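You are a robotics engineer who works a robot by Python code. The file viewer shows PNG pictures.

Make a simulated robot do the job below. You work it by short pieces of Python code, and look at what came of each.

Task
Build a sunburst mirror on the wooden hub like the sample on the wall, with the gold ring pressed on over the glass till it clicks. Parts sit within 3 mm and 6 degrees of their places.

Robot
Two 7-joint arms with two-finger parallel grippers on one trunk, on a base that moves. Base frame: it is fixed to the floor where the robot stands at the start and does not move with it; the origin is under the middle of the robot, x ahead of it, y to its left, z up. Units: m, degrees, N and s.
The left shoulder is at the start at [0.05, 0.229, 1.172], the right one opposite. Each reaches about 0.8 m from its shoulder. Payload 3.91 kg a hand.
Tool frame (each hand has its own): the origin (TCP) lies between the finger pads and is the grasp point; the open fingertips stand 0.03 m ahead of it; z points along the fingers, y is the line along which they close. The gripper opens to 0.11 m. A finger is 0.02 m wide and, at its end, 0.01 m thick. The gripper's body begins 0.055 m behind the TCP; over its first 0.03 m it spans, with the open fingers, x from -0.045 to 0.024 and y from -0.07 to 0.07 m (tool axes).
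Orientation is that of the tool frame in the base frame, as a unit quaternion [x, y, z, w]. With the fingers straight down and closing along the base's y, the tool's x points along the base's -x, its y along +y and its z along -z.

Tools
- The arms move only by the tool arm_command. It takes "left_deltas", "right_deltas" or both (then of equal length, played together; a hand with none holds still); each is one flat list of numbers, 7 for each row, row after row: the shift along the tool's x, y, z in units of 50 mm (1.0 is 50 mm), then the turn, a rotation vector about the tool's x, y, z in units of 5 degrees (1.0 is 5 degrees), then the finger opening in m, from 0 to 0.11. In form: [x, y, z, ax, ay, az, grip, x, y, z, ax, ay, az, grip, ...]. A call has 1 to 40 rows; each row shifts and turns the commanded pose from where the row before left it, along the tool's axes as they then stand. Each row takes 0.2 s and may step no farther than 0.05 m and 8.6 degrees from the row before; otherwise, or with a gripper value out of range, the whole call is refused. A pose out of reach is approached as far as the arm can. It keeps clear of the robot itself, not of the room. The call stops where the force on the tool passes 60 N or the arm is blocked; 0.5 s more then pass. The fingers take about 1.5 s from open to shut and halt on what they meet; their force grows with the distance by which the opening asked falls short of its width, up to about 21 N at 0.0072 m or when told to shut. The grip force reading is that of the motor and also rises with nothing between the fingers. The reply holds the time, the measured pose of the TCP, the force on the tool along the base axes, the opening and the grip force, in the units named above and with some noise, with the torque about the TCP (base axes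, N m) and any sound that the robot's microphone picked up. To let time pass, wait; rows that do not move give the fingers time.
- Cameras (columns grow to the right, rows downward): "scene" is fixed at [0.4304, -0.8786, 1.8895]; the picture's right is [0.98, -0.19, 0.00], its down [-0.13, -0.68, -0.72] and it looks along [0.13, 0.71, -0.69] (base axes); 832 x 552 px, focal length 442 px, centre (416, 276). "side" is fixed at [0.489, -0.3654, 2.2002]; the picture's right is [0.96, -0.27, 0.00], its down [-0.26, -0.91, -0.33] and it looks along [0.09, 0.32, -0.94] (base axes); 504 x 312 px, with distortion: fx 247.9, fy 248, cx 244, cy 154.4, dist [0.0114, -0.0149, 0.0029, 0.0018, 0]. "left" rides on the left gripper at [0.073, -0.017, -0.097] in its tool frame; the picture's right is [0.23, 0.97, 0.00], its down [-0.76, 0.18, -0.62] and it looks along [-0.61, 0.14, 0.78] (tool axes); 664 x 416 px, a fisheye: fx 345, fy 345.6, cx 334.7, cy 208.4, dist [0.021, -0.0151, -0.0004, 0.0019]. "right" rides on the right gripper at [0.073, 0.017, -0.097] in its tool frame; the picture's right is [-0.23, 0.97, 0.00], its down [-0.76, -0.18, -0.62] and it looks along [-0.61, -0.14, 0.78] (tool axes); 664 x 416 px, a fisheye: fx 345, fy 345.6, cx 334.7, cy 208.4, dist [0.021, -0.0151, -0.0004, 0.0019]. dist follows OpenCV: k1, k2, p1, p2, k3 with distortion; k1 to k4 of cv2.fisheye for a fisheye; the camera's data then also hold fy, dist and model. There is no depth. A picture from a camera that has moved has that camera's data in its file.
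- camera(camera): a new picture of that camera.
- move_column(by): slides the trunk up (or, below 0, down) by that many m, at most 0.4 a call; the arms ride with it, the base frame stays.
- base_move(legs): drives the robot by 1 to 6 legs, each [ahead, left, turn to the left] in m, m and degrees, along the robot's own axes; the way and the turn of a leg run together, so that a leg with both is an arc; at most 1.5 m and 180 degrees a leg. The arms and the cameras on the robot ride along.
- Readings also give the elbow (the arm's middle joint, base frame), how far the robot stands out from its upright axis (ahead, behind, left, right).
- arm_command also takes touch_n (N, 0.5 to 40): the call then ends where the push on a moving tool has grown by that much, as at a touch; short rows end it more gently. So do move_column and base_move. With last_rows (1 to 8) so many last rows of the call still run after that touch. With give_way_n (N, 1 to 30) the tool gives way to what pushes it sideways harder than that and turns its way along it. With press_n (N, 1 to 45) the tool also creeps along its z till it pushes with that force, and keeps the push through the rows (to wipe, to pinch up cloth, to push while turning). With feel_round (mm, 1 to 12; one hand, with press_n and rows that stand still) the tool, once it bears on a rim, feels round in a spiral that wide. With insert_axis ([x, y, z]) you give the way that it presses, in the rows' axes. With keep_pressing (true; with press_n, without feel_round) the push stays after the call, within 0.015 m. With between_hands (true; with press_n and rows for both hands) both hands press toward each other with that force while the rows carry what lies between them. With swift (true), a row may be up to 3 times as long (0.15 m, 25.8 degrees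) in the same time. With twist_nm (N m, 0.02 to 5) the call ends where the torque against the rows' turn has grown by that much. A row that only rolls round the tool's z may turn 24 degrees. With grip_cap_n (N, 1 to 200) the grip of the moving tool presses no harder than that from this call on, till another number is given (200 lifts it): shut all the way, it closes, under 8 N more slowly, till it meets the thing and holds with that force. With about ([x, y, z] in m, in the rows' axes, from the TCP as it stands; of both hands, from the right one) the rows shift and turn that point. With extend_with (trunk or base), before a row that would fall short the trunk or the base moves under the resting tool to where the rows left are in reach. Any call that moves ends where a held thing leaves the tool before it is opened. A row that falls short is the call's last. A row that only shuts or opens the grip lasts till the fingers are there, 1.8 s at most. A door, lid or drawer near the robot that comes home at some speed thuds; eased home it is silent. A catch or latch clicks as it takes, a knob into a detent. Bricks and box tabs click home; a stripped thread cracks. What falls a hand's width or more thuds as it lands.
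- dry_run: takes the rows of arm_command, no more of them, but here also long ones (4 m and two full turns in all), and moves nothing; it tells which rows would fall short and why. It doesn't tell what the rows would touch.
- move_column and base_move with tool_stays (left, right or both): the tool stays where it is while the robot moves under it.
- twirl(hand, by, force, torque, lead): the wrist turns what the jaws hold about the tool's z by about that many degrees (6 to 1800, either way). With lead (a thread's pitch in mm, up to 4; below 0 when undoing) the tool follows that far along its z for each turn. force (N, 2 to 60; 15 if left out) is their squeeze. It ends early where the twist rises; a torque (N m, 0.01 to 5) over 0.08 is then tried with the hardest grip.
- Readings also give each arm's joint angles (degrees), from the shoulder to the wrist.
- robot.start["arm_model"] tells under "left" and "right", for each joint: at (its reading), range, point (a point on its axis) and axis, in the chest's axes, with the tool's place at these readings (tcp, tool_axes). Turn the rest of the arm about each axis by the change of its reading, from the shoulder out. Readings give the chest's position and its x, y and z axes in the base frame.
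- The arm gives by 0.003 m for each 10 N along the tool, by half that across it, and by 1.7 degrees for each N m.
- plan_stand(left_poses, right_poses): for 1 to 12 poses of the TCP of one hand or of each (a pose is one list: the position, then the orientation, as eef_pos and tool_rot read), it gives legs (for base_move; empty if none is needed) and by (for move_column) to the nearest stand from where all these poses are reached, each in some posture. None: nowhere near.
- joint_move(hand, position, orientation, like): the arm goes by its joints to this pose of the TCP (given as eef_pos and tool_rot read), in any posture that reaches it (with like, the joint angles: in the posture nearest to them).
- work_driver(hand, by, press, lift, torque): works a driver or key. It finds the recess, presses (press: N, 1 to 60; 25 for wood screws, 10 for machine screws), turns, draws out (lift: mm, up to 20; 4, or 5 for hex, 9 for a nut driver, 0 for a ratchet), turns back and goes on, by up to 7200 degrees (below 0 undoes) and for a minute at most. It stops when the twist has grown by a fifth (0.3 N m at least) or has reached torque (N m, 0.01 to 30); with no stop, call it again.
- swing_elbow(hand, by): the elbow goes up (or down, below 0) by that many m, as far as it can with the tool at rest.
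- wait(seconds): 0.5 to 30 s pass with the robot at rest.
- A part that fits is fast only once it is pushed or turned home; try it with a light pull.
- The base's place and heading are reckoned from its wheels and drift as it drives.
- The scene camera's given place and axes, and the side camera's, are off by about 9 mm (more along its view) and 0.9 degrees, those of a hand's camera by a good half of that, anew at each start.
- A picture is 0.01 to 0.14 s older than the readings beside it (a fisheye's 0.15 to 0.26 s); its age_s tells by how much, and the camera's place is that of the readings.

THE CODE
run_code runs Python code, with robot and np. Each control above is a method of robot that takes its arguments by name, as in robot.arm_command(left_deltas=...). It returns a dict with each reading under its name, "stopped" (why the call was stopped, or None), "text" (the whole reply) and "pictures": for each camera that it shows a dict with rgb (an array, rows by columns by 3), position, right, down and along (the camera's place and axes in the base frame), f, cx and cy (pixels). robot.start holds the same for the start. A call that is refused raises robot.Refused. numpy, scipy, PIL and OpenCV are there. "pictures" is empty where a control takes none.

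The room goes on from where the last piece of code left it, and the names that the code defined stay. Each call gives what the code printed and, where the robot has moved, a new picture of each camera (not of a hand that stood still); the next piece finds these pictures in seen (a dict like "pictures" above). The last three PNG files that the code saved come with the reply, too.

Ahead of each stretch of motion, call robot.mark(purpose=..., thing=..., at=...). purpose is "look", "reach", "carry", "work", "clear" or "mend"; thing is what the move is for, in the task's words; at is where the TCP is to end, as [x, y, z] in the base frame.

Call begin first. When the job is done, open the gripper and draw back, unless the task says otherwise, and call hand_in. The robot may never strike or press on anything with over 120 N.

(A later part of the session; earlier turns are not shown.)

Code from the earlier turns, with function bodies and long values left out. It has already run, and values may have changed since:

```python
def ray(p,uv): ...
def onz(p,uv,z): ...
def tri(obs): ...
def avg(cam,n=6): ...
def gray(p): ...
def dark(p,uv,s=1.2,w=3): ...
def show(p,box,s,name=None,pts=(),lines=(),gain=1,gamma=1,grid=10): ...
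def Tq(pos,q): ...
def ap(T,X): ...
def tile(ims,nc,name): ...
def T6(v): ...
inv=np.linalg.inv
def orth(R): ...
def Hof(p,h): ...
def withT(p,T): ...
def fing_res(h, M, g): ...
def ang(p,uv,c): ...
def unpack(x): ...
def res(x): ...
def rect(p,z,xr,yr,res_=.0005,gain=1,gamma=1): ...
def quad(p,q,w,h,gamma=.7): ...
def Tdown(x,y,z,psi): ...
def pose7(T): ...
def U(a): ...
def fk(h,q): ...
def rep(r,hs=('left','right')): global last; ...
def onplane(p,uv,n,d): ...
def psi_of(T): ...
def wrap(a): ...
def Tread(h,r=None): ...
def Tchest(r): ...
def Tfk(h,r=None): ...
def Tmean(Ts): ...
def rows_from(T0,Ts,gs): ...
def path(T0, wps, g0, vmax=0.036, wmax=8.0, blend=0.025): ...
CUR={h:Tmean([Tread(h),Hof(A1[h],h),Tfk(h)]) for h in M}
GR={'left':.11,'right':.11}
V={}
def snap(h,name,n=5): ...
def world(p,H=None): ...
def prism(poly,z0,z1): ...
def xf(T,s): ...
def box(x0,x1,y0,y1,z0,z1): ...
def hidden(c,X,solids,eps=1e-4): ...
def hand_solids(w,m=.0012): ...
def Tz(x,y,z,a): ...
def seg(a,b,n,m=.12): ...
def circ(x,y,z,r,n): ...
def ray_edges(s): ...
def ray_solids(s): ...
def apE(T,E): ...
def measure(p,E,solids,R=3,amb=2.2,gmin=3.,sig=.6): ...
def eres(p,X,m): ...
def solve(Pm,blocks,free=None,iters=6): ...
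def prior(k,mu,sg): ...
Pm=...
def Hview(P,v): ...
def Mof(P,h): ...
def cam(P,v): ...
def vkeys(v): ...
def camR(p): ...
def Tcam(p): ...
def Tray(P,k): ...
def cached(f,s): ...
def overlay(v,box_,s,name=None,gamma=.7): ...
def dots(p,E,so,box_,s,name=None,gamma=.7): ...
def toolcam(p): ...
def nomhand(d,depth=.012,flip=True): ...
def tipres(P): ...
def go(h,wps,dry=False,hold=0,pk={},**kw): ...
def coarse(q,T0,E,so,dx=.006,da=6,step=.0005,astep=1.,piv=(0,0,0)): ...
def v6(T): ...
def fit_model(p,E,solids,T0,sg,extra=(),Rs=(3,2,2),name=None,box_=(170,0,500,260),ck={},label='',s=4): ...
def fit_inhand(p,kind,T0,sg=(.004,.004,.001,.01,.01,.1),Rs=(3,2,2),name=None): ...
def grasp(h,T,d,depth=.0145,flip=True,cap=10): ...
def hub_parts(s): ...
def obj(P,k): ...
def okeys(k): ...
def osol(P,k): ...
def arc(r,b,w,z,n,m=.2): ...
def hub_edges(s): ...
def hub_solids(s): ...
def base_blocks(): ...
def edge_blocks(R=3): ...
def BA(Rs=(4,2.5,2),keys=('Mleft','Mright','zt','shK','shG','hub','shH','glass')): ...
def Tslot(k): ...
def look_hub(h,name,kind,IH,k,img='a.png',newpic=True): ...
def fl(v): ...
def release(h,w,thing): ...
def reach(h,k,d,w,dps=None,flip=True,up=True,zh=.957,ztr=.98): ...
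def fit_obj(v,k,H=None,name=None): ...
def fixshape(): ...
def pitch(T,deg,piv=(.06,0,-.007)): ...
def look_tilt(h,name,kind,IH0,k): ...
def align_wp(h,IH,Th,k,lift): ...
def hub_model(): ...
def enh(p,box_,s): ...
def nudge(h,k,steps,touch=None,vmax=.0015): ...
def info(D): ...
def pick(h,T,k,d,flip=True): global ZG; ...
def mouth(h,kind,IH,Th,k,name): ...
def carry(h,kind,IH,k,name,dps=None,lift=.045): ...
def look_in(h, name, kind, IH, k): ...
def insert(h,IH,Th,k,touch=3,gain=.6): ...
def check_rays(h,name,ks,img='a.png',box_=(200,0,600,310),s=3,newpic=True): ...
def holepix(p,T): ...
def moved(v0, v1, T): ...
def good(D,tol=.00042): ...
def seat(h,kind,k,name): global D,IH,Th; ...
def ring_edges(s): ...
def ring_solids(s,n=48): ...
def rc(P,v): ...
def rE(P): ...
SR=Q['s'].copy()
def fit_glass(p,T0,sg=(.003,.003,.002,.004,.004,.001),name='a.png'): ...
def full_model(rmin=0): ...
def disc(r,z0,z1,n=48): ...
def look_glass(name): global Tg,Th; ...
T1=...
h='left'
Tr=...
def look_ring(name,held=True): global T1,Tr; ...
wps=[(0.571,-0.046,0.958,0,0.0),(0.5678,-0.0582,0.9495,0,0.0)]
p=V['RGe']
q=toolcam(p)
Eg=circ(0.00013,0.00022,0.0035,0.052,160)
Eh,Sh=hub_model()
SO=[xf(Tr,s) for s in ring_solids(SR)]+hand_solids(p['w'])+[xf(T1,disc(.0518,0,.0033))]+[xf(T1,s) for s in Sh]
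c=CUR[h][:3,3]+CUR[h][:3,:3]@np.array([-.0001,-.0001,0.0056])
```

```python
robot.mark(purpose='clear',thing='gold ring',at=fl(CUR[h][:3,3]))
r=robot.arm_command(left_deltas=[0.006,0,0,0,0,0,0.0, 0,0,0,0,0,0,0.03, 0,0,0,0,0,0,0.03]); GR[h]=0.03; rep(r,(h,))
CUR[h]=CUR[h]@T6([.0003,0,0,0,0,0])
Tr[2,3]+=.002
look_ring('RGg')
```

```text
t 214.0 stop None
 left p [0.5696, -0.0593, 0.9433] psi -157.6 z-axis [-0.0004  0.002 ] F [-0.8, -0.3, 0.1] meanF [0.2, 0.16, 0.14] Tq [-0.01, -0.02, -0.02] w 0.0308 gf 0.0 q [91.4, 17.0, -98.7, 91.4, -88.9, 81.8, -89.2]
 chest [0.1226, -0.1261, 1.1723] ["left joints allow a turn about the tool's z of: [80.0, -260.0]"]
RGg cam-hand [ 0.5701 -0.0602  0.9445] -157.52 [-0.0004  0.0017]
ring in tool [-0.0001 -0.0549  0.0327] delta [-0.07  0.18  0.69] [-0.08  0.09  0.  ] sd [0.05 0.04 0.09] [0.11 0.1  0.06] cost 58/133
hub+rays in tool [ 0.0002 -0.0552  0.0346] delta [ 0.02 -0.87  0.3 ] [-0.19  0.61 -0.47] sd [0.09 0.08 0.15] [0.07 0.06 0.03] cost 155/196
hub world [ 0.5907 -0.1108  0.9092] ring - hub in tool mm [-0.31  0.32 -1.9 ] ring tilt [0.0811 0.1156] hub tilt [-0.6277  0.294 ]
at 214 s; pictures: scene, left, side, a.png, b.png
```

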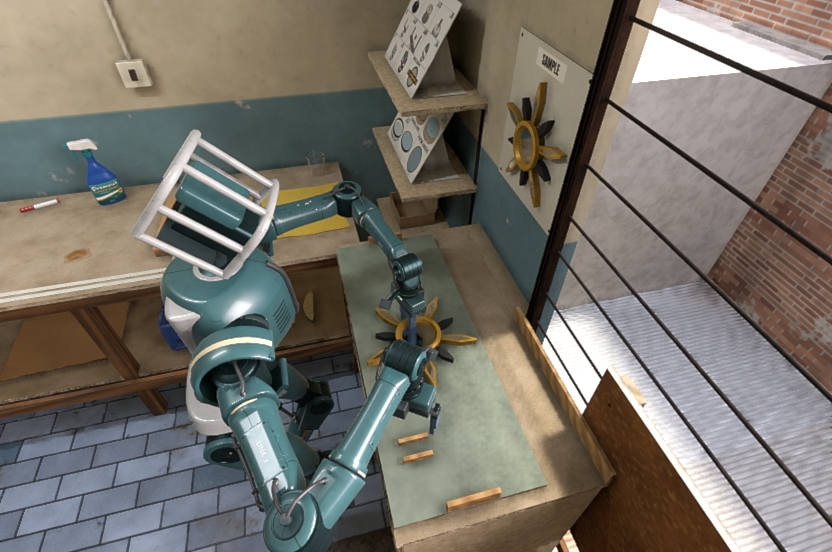

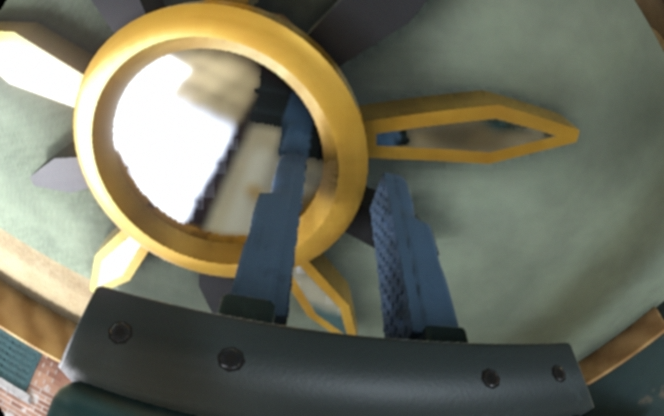

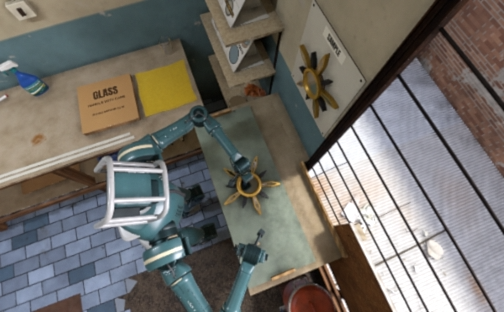

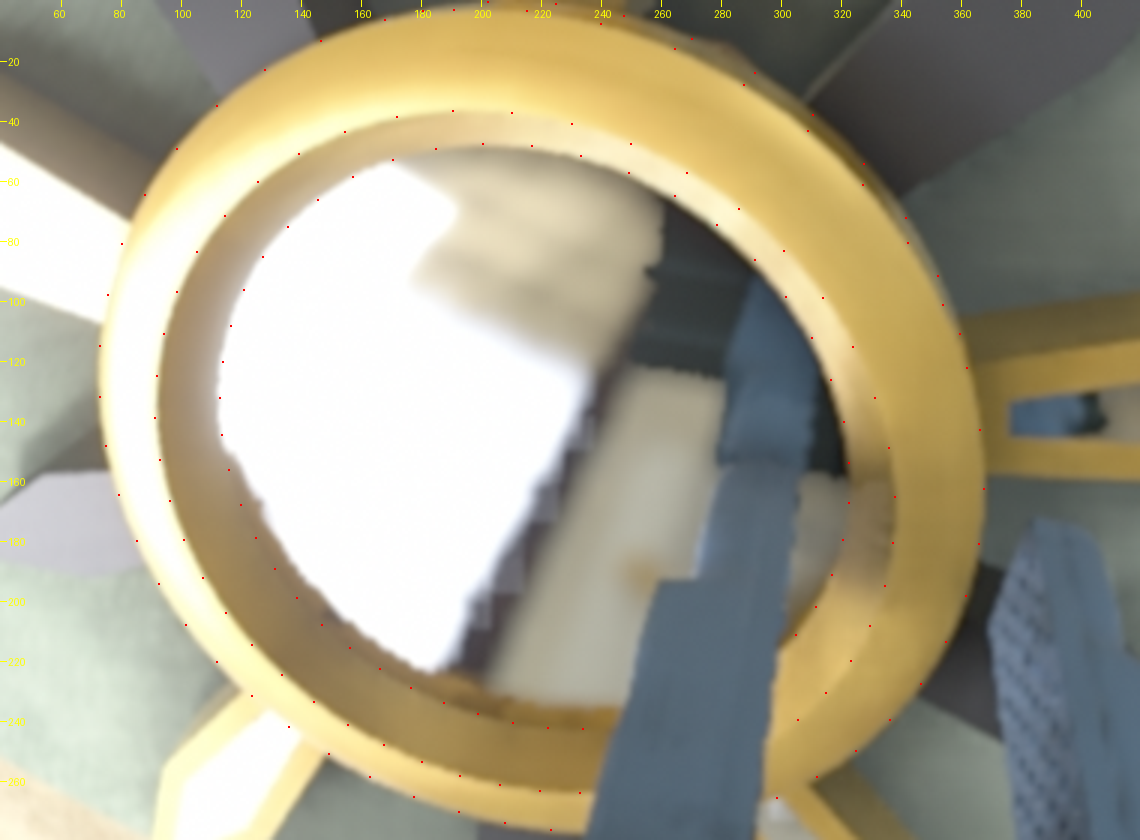

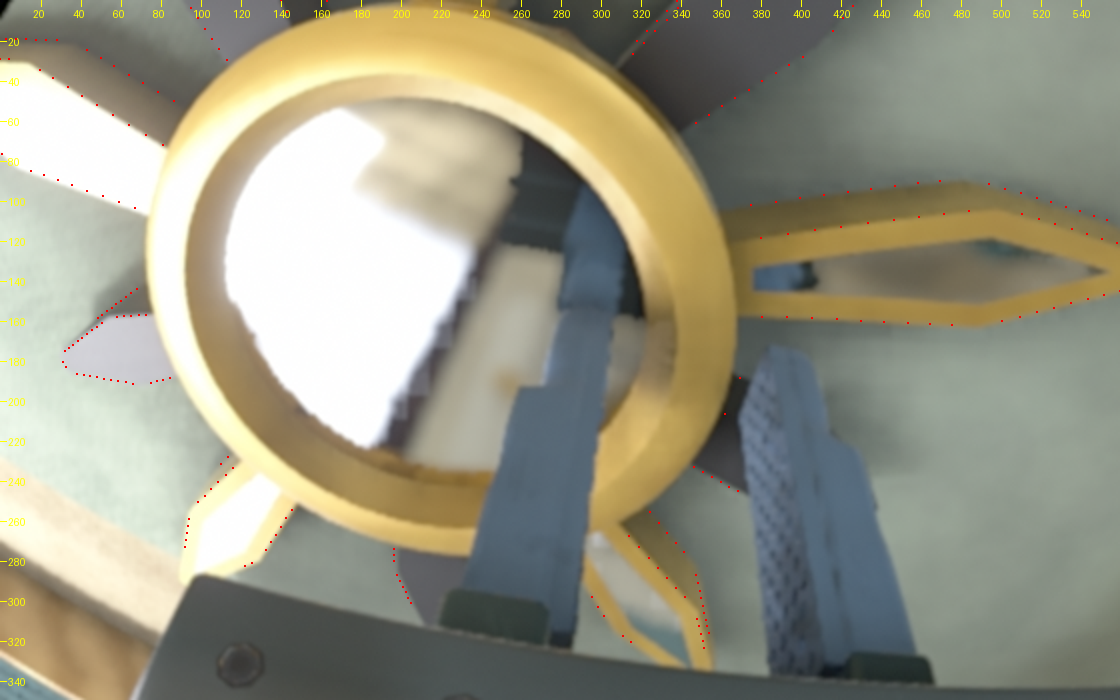

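```python
Tr_loose=Tr.copy(); T1_loose=T1.copy(); C_band=CUR[h].copy()
c0=CUR[h][:3,3].copy()
c=c0+CUR[h][:3,:3]@np.array([0,-.055,0])
wps=[(c0[0],c0[1],c0[2]+.022,0,0.031),(c[0],c[1],c0[2]+.022,0,0.106),(c[0],c[1],c0[2]+.0135,0,0.106)]
robot.mark(purpose='reach',thing='gold ring',at=fl([c[0],c[1],c0[2]+.0135]))
if go(h,wps,dry=True,pk=dict(vmax=.012,blend=.008)):
    r=go(h,wps,hold=2,pk=dict(vmax=.012,blend=.008))
    Tr[:3,3]=[0,0,0.0327+.0135]
    p=snap('left','RGh'); Tr=fit_model(p,ring_edges(SR),ring_solids(SR),Tr,(.004,.004,.002,.004,.004,.001),ck=dict(da=0,dx=.004),label='ring')
    look_ring('RGh')
```

```text
9 rows: every row is in reach
t 216.3 stop None
 left p [0.5895, -0.1094, 0.9567] psi -157.5 z-axis [-0.0027  0.0035] F [0.3, -0.8, 0.3] meanF [-0.08, -0.13, 0.05] Tq [-0.02, -0.01, -0.01] w 0.1060 gf 0.0 q [91.7, 6.8, -96.9, 79.7, -87.1, 83.9, -90.7]
 chest [0.1226, -0.126, 1.1723] ["left joints allow a turn about the tool's z of: [80.0, -260.0]"]
 cmd [ 0.5884 -0.1093  0.9574] -157.80 fk [ 0.5914 -0.1105  0.9573] -157.51
RGh cam-hand [ 0.5898 -0.1106  0.9585] -157.47 [-0.004   0.0015]
ring in tool [-0.0009  0.0004  0.046 ] delta [0.71 0.74 0.2 ] [-0.04  0.    0.  ] sd [0.04 0.04 0.09] [0.11 0.11 0.06] cost 52/137
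RGh cam-hand [ 0.5898 -0.1106  0.9585] -157.47 [-0.004   0.0015]
ring in tool [-0.0009  0.0004  0.046 ] delta [-0. -0.  0.] [-0.01  0.    0.  ] sd [0.04 0.04 0.1 ] [0.13 0.12 0.06] cost 52/137
hub+rays in tool [-0.0008  0.      0.0482] delta [0.07 0.47 0.46] [0.4  0.43 0.02] sd [0.06 0.05 0.1 ] [0.05 0.04 0.02] cost 269/279
hub world [ 0.5903 -0.1095  0.9094] ring - hub in tool mm [-0.08  0.4  -2.25] ring tilt [0.0561 0.1585] hub tilt [-0.3041 -0.1958]
at 216 s; pictures: scene, left, side, a.png, b.png
```

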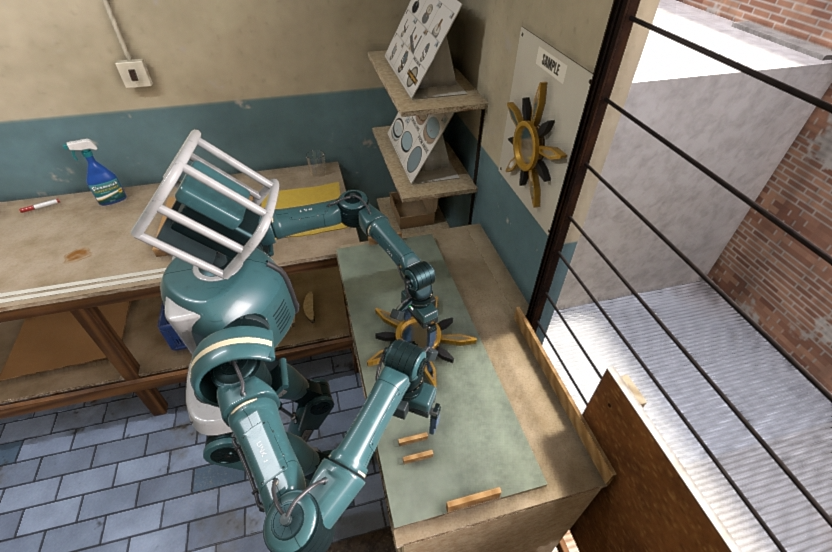

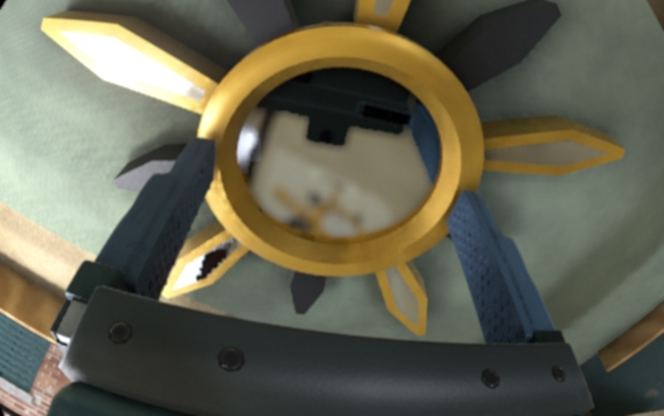

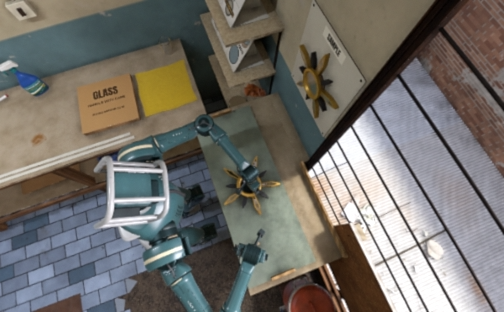

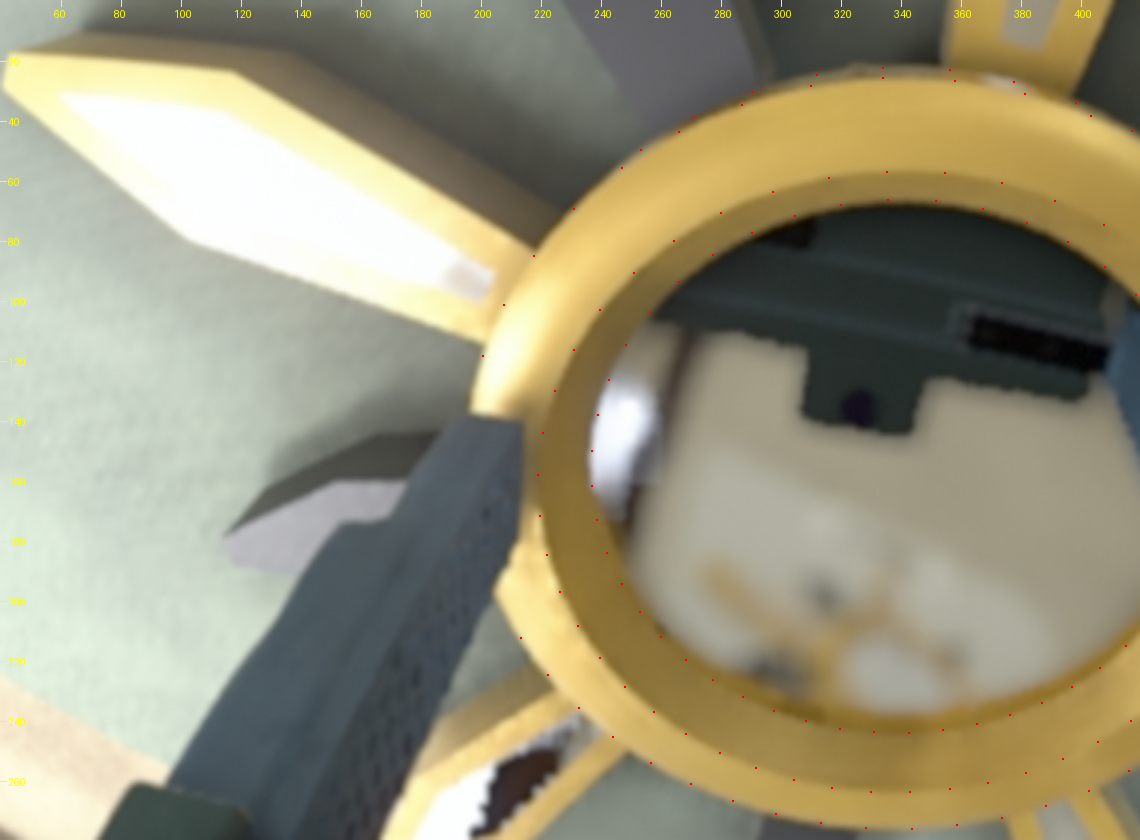

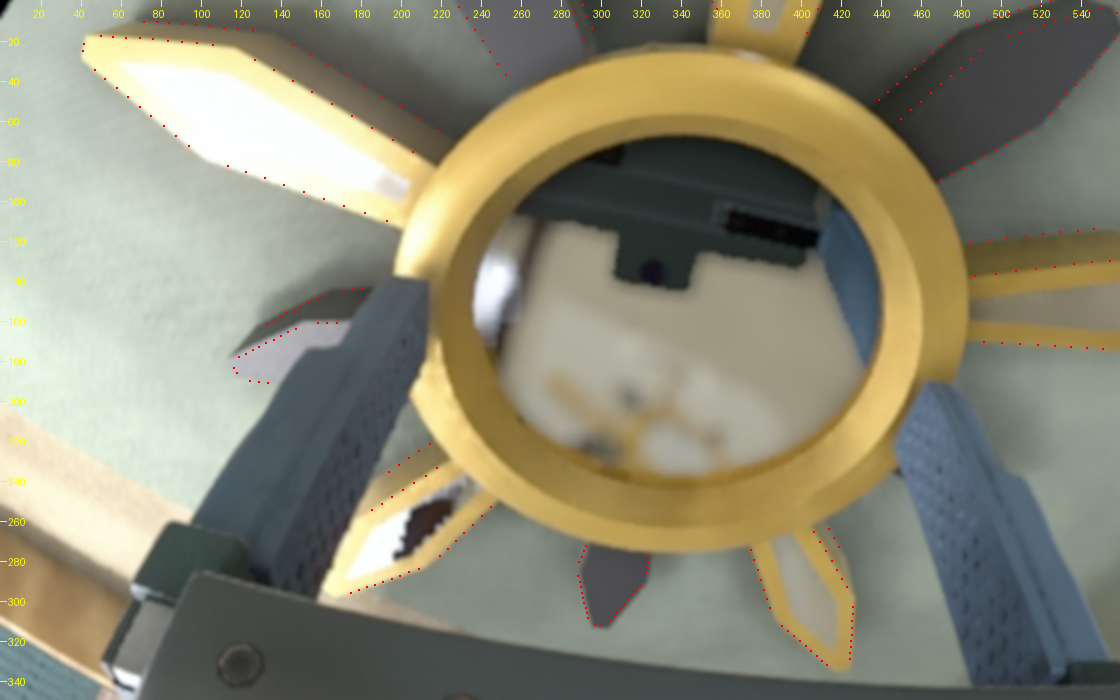

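```python
C_over=CUR[h].copy(); c=CUR[h][:3,3].copy()
robot.mark(purpose='work',thing='gold ring',at=fl([c[0],c[1],c[2]-.005]))
r=robot.arm_command(left_deltas=[-.012,0.004,0.056,0,0,0,0.106]); rep(r,(h,))
r=robot.arm_command(left_deltas=[0,0,0,0,0,0,0.106]*6,press_n=20,keep_pressing=True); rep(r,(h,)); print(r['text'])
Tr[2,3]=.043
look_ring('RGi')
```

```text
t 216.9 stop None
 left p [0.5908, -0.109, 0.9547] psi -157.5 z-axis [-0.0027  0.0035] F [0.4, -0.2, 0.1] meanF None Tq [-0.02, 0.01, 0.04] w 0.1060 gf 0.1 q [91.5, 6.9, -97.1, 79.7, -87.3, 83.6, -90.8]
 chest [0.1226, -0.126, 1.1723] ["left joints allow a turn about the tool's z of: [80.0, -260.0]"]
t 218.2 stop None
 left p [0.5906, -0.1089, 0.9528] psi -157.5 z-axis [0.0035 0.0027] F [-2.4, 2.7, 19.8] meanF [-1.52, 1.84, 15.79] Tq [0.06, 0.12, -0.04] w 0.1059 gf 0.0 q [91.2, 6.8, -97.1, 79.5, -87.6, 83.4, -90.9]
 chest [0.12, -0.1257, 1.1724] ["left joints allow a turn about the tool's z of: [80.0, -260.0]", 'heard: snap']
time_s: 218.2
left_eef_pos: [0.5906, -0.1089, 0.9528]
left_tool_rot: [-0.195, 0.981, 0.001, 0.002]
left_wrist_force: [-2.4, 2.7, 19.8]
left_mean force: [-1.52, 1.84, 15.79]
left_still pressing with: 20
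left_torque: [0.06, 0.12, -0.04]
left_gripper_width: 0.1059
left_finger_force: 0.0
left_joint angles: [91.2, 6.8, -97.1, 79.5, -87.6, 83.4, -90.9]
left_elbow: [0.4578, 0.1573, 1.1783]
right_eef_pos: [0.4993, -0.4207, 1.0594]
right_tool_rot: [0.874, 0.486, 0.001, 0.001]
right_wrist_force: [0.4, -0.2, 0.0]
right_mean force: [-0.22, -0.27, -0.03]
right_torque: [-0.02, -0.01, 0.01]
right_gripper_width: 0.1102
right_finger_force: 0.1
right_joint angles: [94.2, 78.6, -78.9, 123.5, -80.8, 102.2, -6.4]
right_elbow: [0.3051, -0.6405, 1.1815]
left joints allow a turn about the tool's z of: [80.0, -260.0]
trunk travel left (down, up): [-0.392, 0.111]
robot x, y, heading: [0.1239, -0.126, 5.7]
stands out: [0.516, 0.295, 0.306, 0.593]
chest position: [0.12, -0.1257, 1.1724]
chest axes: [[0.9948, 0.1016, 0.0017], [-0.1016, 0.9948, -0.0004], [-0.0017, 0.0003, 1.0]]
heard: snap
RGi cam-hand [ 0.5912 -0.1096  0.9539] -157.53 [0.0012 0.0001]
ring in tool [ 0.0003 -0.0005  0.0436] delta [-0.8  -1.29 -0.63] [0.15 0.21 0.  ] sd [0.04 0.05 0.1 ] [0.13 0.12 0.06] cost 57/135
hub+rays in tool [ 0.0001 -0.0005  0.0447] delta [ 0.72 -0.01 -0.22] [ 0.43  0.35 -0.03] sd [0.06 0.05 0.1 ] [0.05 0.04 0.02] cost 258/272
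hub world [ 0.5911 -0.1097  0.9087] ring - hub in tool mm [ 0.16  0.07 -1.03] ring tilt [-0.0865 -0.0598] hub tilt [-0.508  -0.4044]
at 218 s; pictures: scene, left, side, a.png, b.png
```

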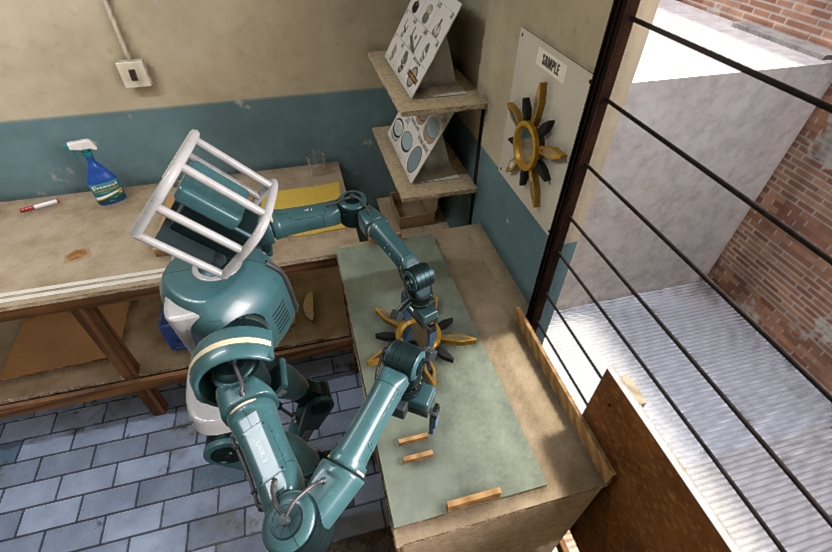

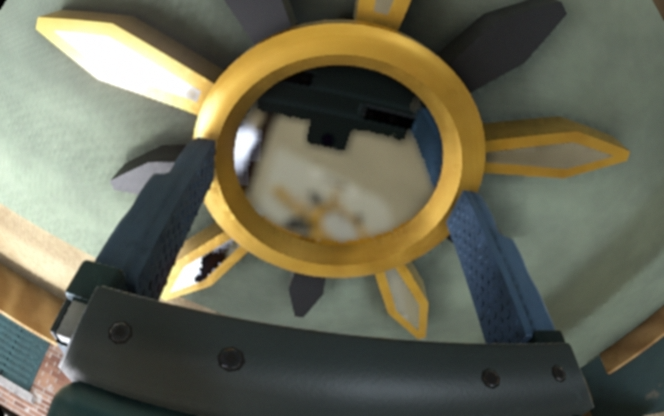

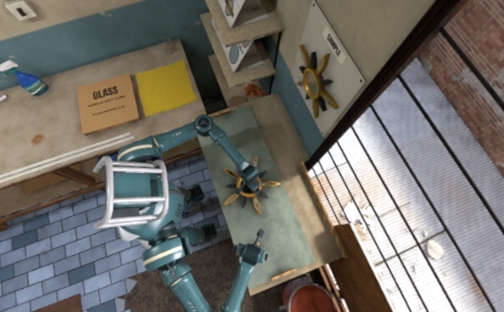

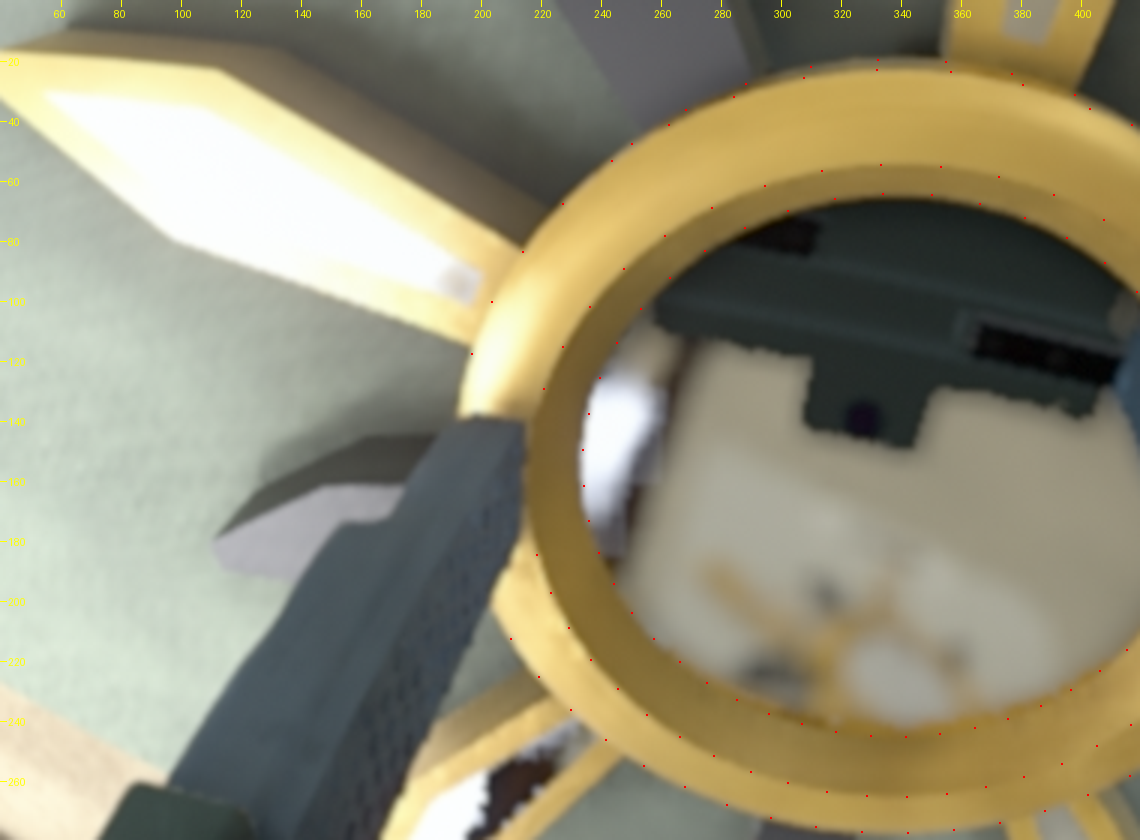

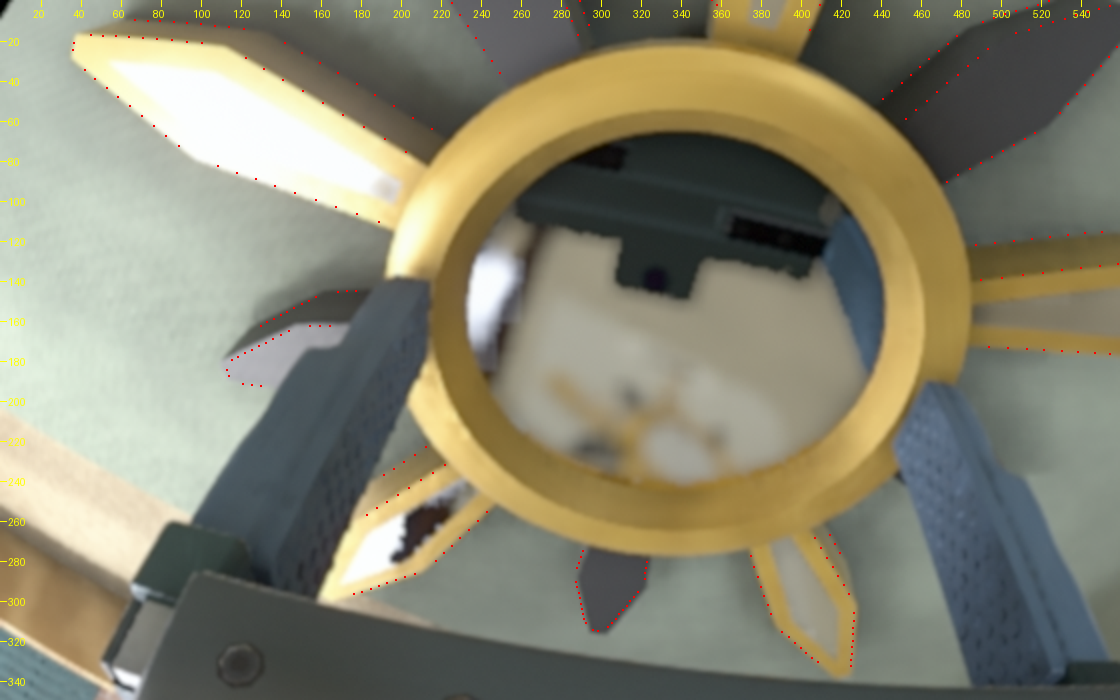

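```python
CUR[h]=Tdown(0.5889,-0.1089,0.9475,-157.8); GR[h]=0.106
c0=CUR[h][:3,3].copy(); c=c0+CUR[h][:3,:3]@np.array([0.0002,.0546,0])
wps=[(c0[0],c0[1],c0[2]+.017,0,0.106),(c[0],c[1],c0[2]+.017,0,0.033)]
robot.mark(purpose='reach',thing='gold ring',at=fl([c[0],c[1],0.9445]))
r=go(h,wps,hold=2,pk=dict(vmax=.012,blend=.007))
Tr[:3,3]=[0,-.055,0.0436+(r['left_eef_pos'][2]-.9528)]
p=snap('left','RGj'); Tr=fit_model(p,ring_edges(SR),ring_solids(SR),Tr,(.004,.004,.003,.004,.004,.001),Rs=(4,3,2,2),ck=dict(da=0,dx=.005),label='ring')
look_ring('RGj')
```

```text
t 220.7 stop None
 left p [0.5692, -0.0586, 0.9588] psi -157.6 z-axis [0.0035 0.0027] F [-0.6, -0.1, -0.5] meanF [0.0, 0.23, 0.24] Tq [0.02, 0.0, 0.04] w 0.0466 gf 0.1 q [92.6, 17.2, -97.2, 91.7, -88.0, 83.6, -89.2]
 chest [0.122, -0.1254, 1.1724] ["left joints allow a turn about the tool's z of: [80.0, -260.0]"]
 cmd [ 0.5681 -0.0584  0.9645] -157.80 fk [ 0.5706 -0.0587  0.9605] -157.62
RGj cam-hand [ 0.5705 -0.059   0.9613] -157.67 [0.0029 0.0022]
ring in tool [ 0.0005 -0.0552  0.0507] delta [-0.43 -0.37 -1.1 ] [-0.19  0.    0.  ] sd [0.05 0.04 0.1 ] [0.12 0.11 0.06] cost 81/133
RGj cam-hand [ 0.5705 -0.059   0.9613] -157.67 [0.0029 0.0021]
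ring in tool [ 0.0005 -0.0552  0.0507] delta [0.01 0.   0.  ] [-0.08  0.01  0.  ] sd [0.05 0.04 0.1 ] [0.14 0.12 0.06] cost 77/134
hub+rays in tool [ 0.0007 -0.055   0.0511] delta [-0.08  0.16  0.01] [-0.36  0.46 -0.5 ] sd [0.08 0.07 0.15] [0.07 0.05 0.03] cost 204/242
hub world [ 0.5903 -0.1099  0.9089] ring - hub in tool mm [-0.18 -0.14 -0.37] ring tilt [-0.2035  0.1819] hub tilt [-0.6886  0.4188]
at 221 s; pictures: scene, left, side, a.png, b.png
```

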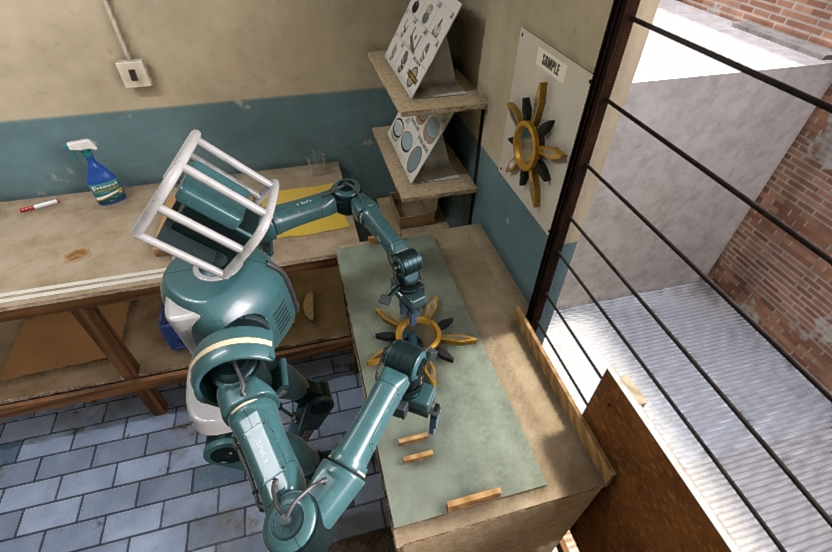

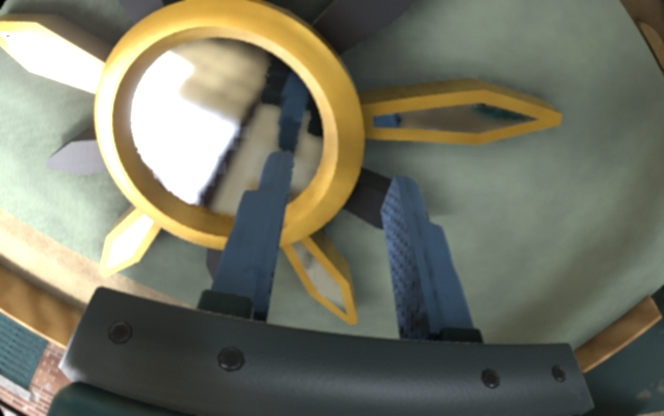

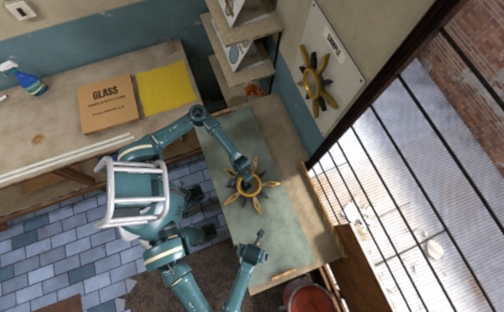

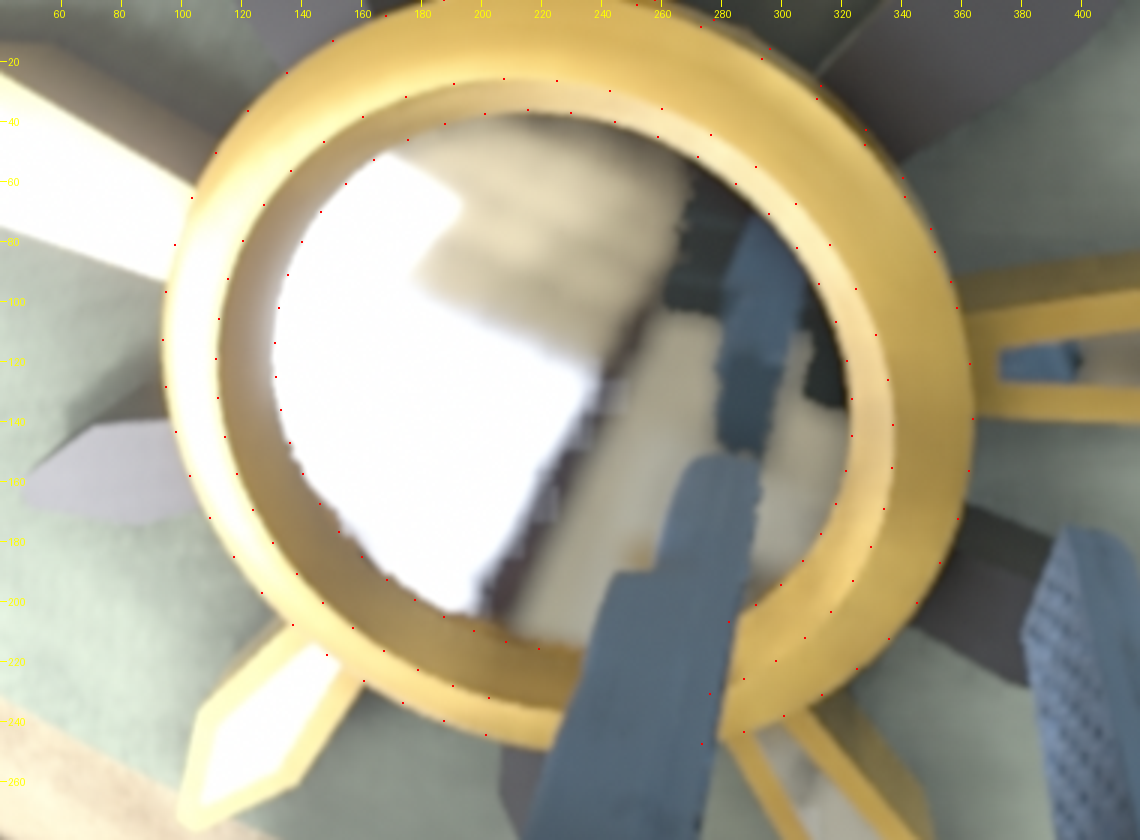

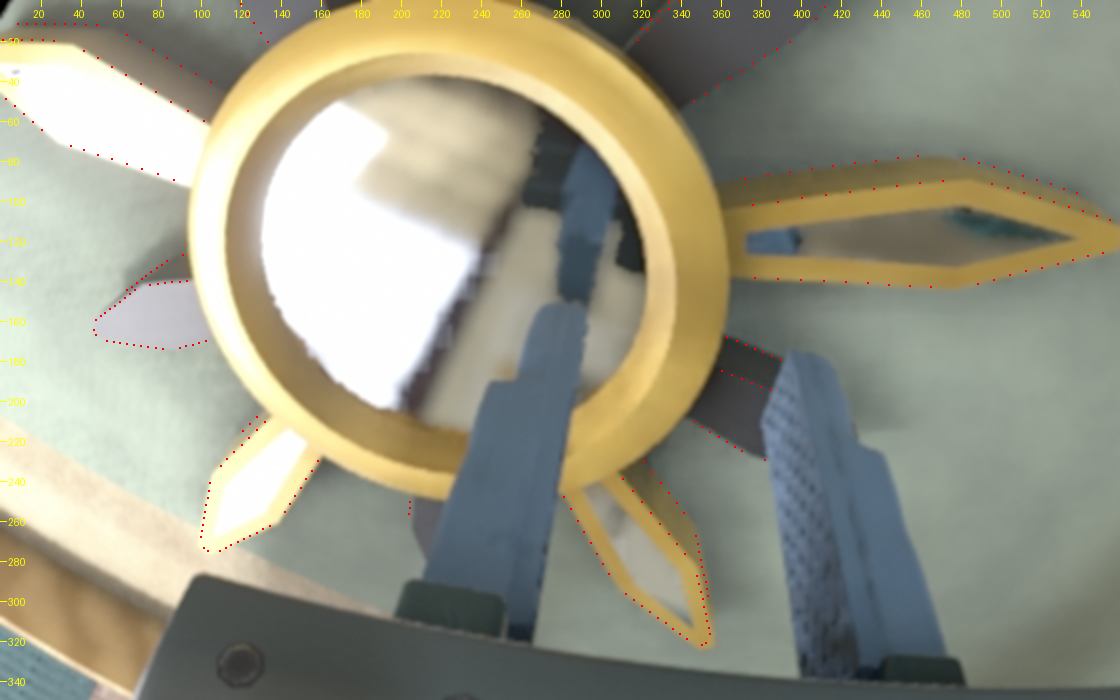

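```python
CUR[h]=Tdown(0.5681,-0.0584,0.9606,-157.8)
c=CUR[h][:3,3]+CUR[h][:3,:3]@np.array([.0005,-.0001,0.0158])
r=go(h,[(c[0],c[1],c[2],0,0.028)],hold=2,pk=dict(vmax=.005),touch_n=3)
Tr[:3,3]=[0,-.0551,0.0349]
look_ring('RGk')
```

```text
t 222.8 stop None
 left p [0.5695, -0.0592, 0.9449] psi -157.6 z-axis [0.0035 0.0027] F [0.6, 0.4, -0.2] meanF [-0.29, -0.86, 0.15] Tq [0.05, -0.02, 0.01] w 0.0288 gf 0.0 q [91.1, 17.0, -98.1, 91.4, -89.3, 82.3, -89.1]
 chest [0.122, -0.1254, 1.1724] ["left joints allow a turn about the tool's z of: [80.0, -260.0]"]
 cmd [ 0.5677 -0.0587  0.9448] -157.80 fk [ 0.5701 -0.0591  0.945 ] -157.57
RGk cam-hand [ 0.5692 -0.0595  0.9458] -157.68 [0.0023 0.002 ]
ring in tool [-0.0002 -0.0547  0.0349] delta [0.02 0.42 0.04] [ 0.11 -0.1   0.  ] sd [0.05 0.04 0.1 ] [0.11 0.11 0.06] cost 56/128
hub+rays in tool [-0.0001 -0.0547  0.0356] delta [0.04 0.23 0.84] [-0.19  0.56 -0.45] sd [0.09 0.08 0.15] [0.07 0.06 0.03] cost 164/206
hub world [ 0.5903 -0.1098  0.9097] ring - hub in tool mm [-0.06 -0.03 -0.71] ring tilt [-0.0676  0.1158] hub tilt [-0.7669  0.2565]
at 223 s; pictures: scene, left, side, a.png, b.png
```

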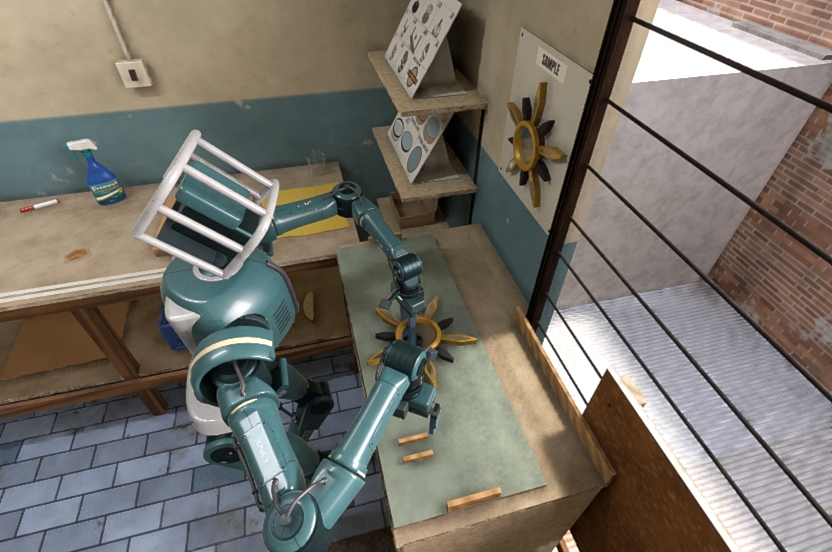

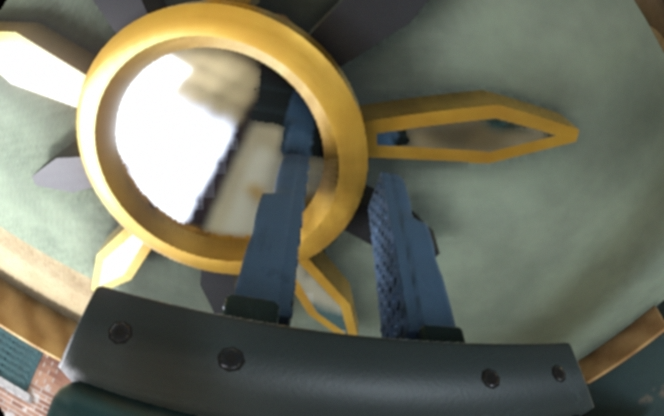

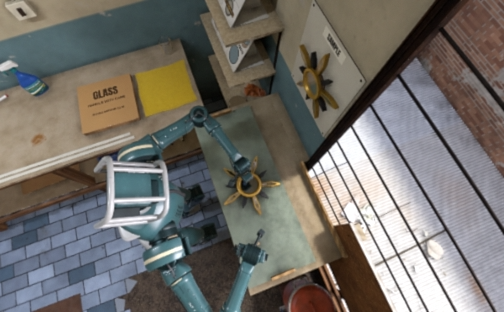

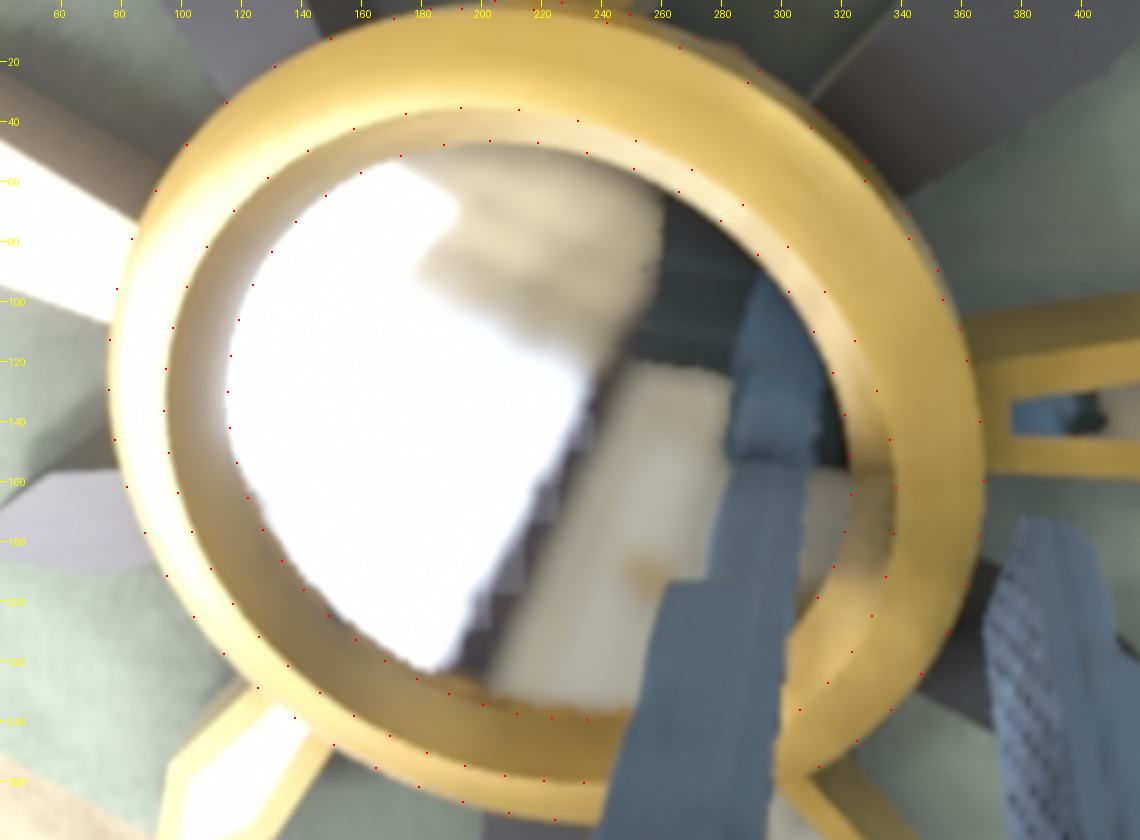

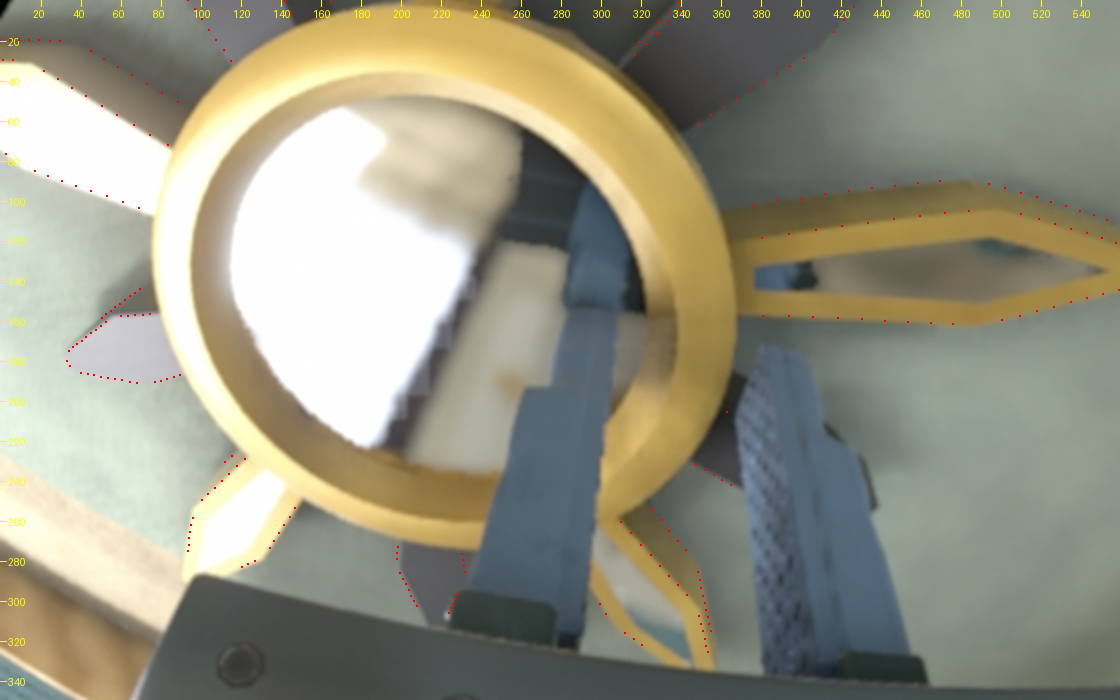

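```python
r=robot.arm_command(left_deltas=[0,0,0,0,0,0,0.0]*2,grip_cap_n=10); GR[h]=0.0; rep(r,(h,))
look_ring('RGl')
c=CUR[h][:3,3].copy()
robot.mark(purpose='work',thing='gold ring',at=fl([c[0],c[1],c[2]+.0025]))
r=go(h,[(c[0],c[1],c[2]+.0025,0,0.0)],hold=3)
look_ring('RGm')
```

```text
t 224.0 stop None
 left p [0.5694, -0.0589, 0.9448] psi -157.6 z-axis [0.0039 0.0008] F [-0.4, 1.4, -0.1] meanF [-0.02, -0.09, 0.05] Tq [-0.06, -0.02, 0.01] w 0.0169 gf 9.7 q [91.0, 17.1, -98.1, 91.5, -89.4, 82.2, -89.1]
 chest [0.122, -0.1253, 1.1724] ["left joints allow a turn about the tool's z of: [80.0, -260.0]"]
RGl cam-hand [ 0.5691 -0.0591  0.9457] -157.67 [0.0028 0.0005]
ring in tool [-0.0002 -0.0552  0.0349] delta [ 0.2  -0.46 -0.03] [-0.02 -0.04  0.  ] sd [0.06 0.04 0.11] [0.11 0.11 0.06] cost 55/120
hub+rays in tool [ 0.0002 -0.0548  0.0351] delta [-0.22  0.36  1.28] [-0.19  0.57 -0.4 ] sd [0.08 0.08 0.14] [0.07 0.06 0.03] cost 191/211
hub world [ 0.5901 -0.1097  0.9102] ring - hub in tool mm [-0.38 -0.39 -0.22] ring tilt [-0.0341  0.1471] hub tilt [-0.7642  0.1533]
t 225.1 stop None
 left p [0.5695, -0.0596, 0.9467] psi -157.6 z-axis [0.002  0.0004] F [0.6, -0.6, -1.9] meanF [0.18, -0.25, -1.61] Tq [-0.07, -0.03, -0.04] w 0.0166 gf 9.3 q [91.2, 17.1, -97.9, 91.6, -89.2, 82.4, -89.1]
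 chest [0.1221, -0.1253, 1.1724] ["left joints allow a turn about the tool's z of: [80.0, -260.0]"]
 cmd [ 0.5677 -0.0587  0.9473] -157.80 fk [ 0.5697 -0.0593  0.9468] -157.66
RGm cam-hand [ 0.5688 -0.0598  0.9482] -157.71 [-0.      0.0004]
ring in tool [-0.0002 -0.0553  0.0361] delta [ 0.06 -0.01 -1.26] [1.11 0.25 0.  ] sd [0.06 0.04 0.11] [0.11 0.12 0.06] cost 59/126
hub+rays in tool [-0.0001 -0.0548  0.0371] delta [-0.41 -0.17  1.47] [ 0.01  0.55 -0.44] sd [0.08 0.08 0.14] [0.07 0.06 0.03] cost 225/218
hub world [ 0.5901 -0.1103  0.9104] ring - hub in tool mm [-0.14 -0.5  -0.94] ring tilt [ 0.1522 -0.9763] hub tilt [-0.6085 -0.0149]
at 225 s; pictures: scene, left, side, a.png, b.png
```

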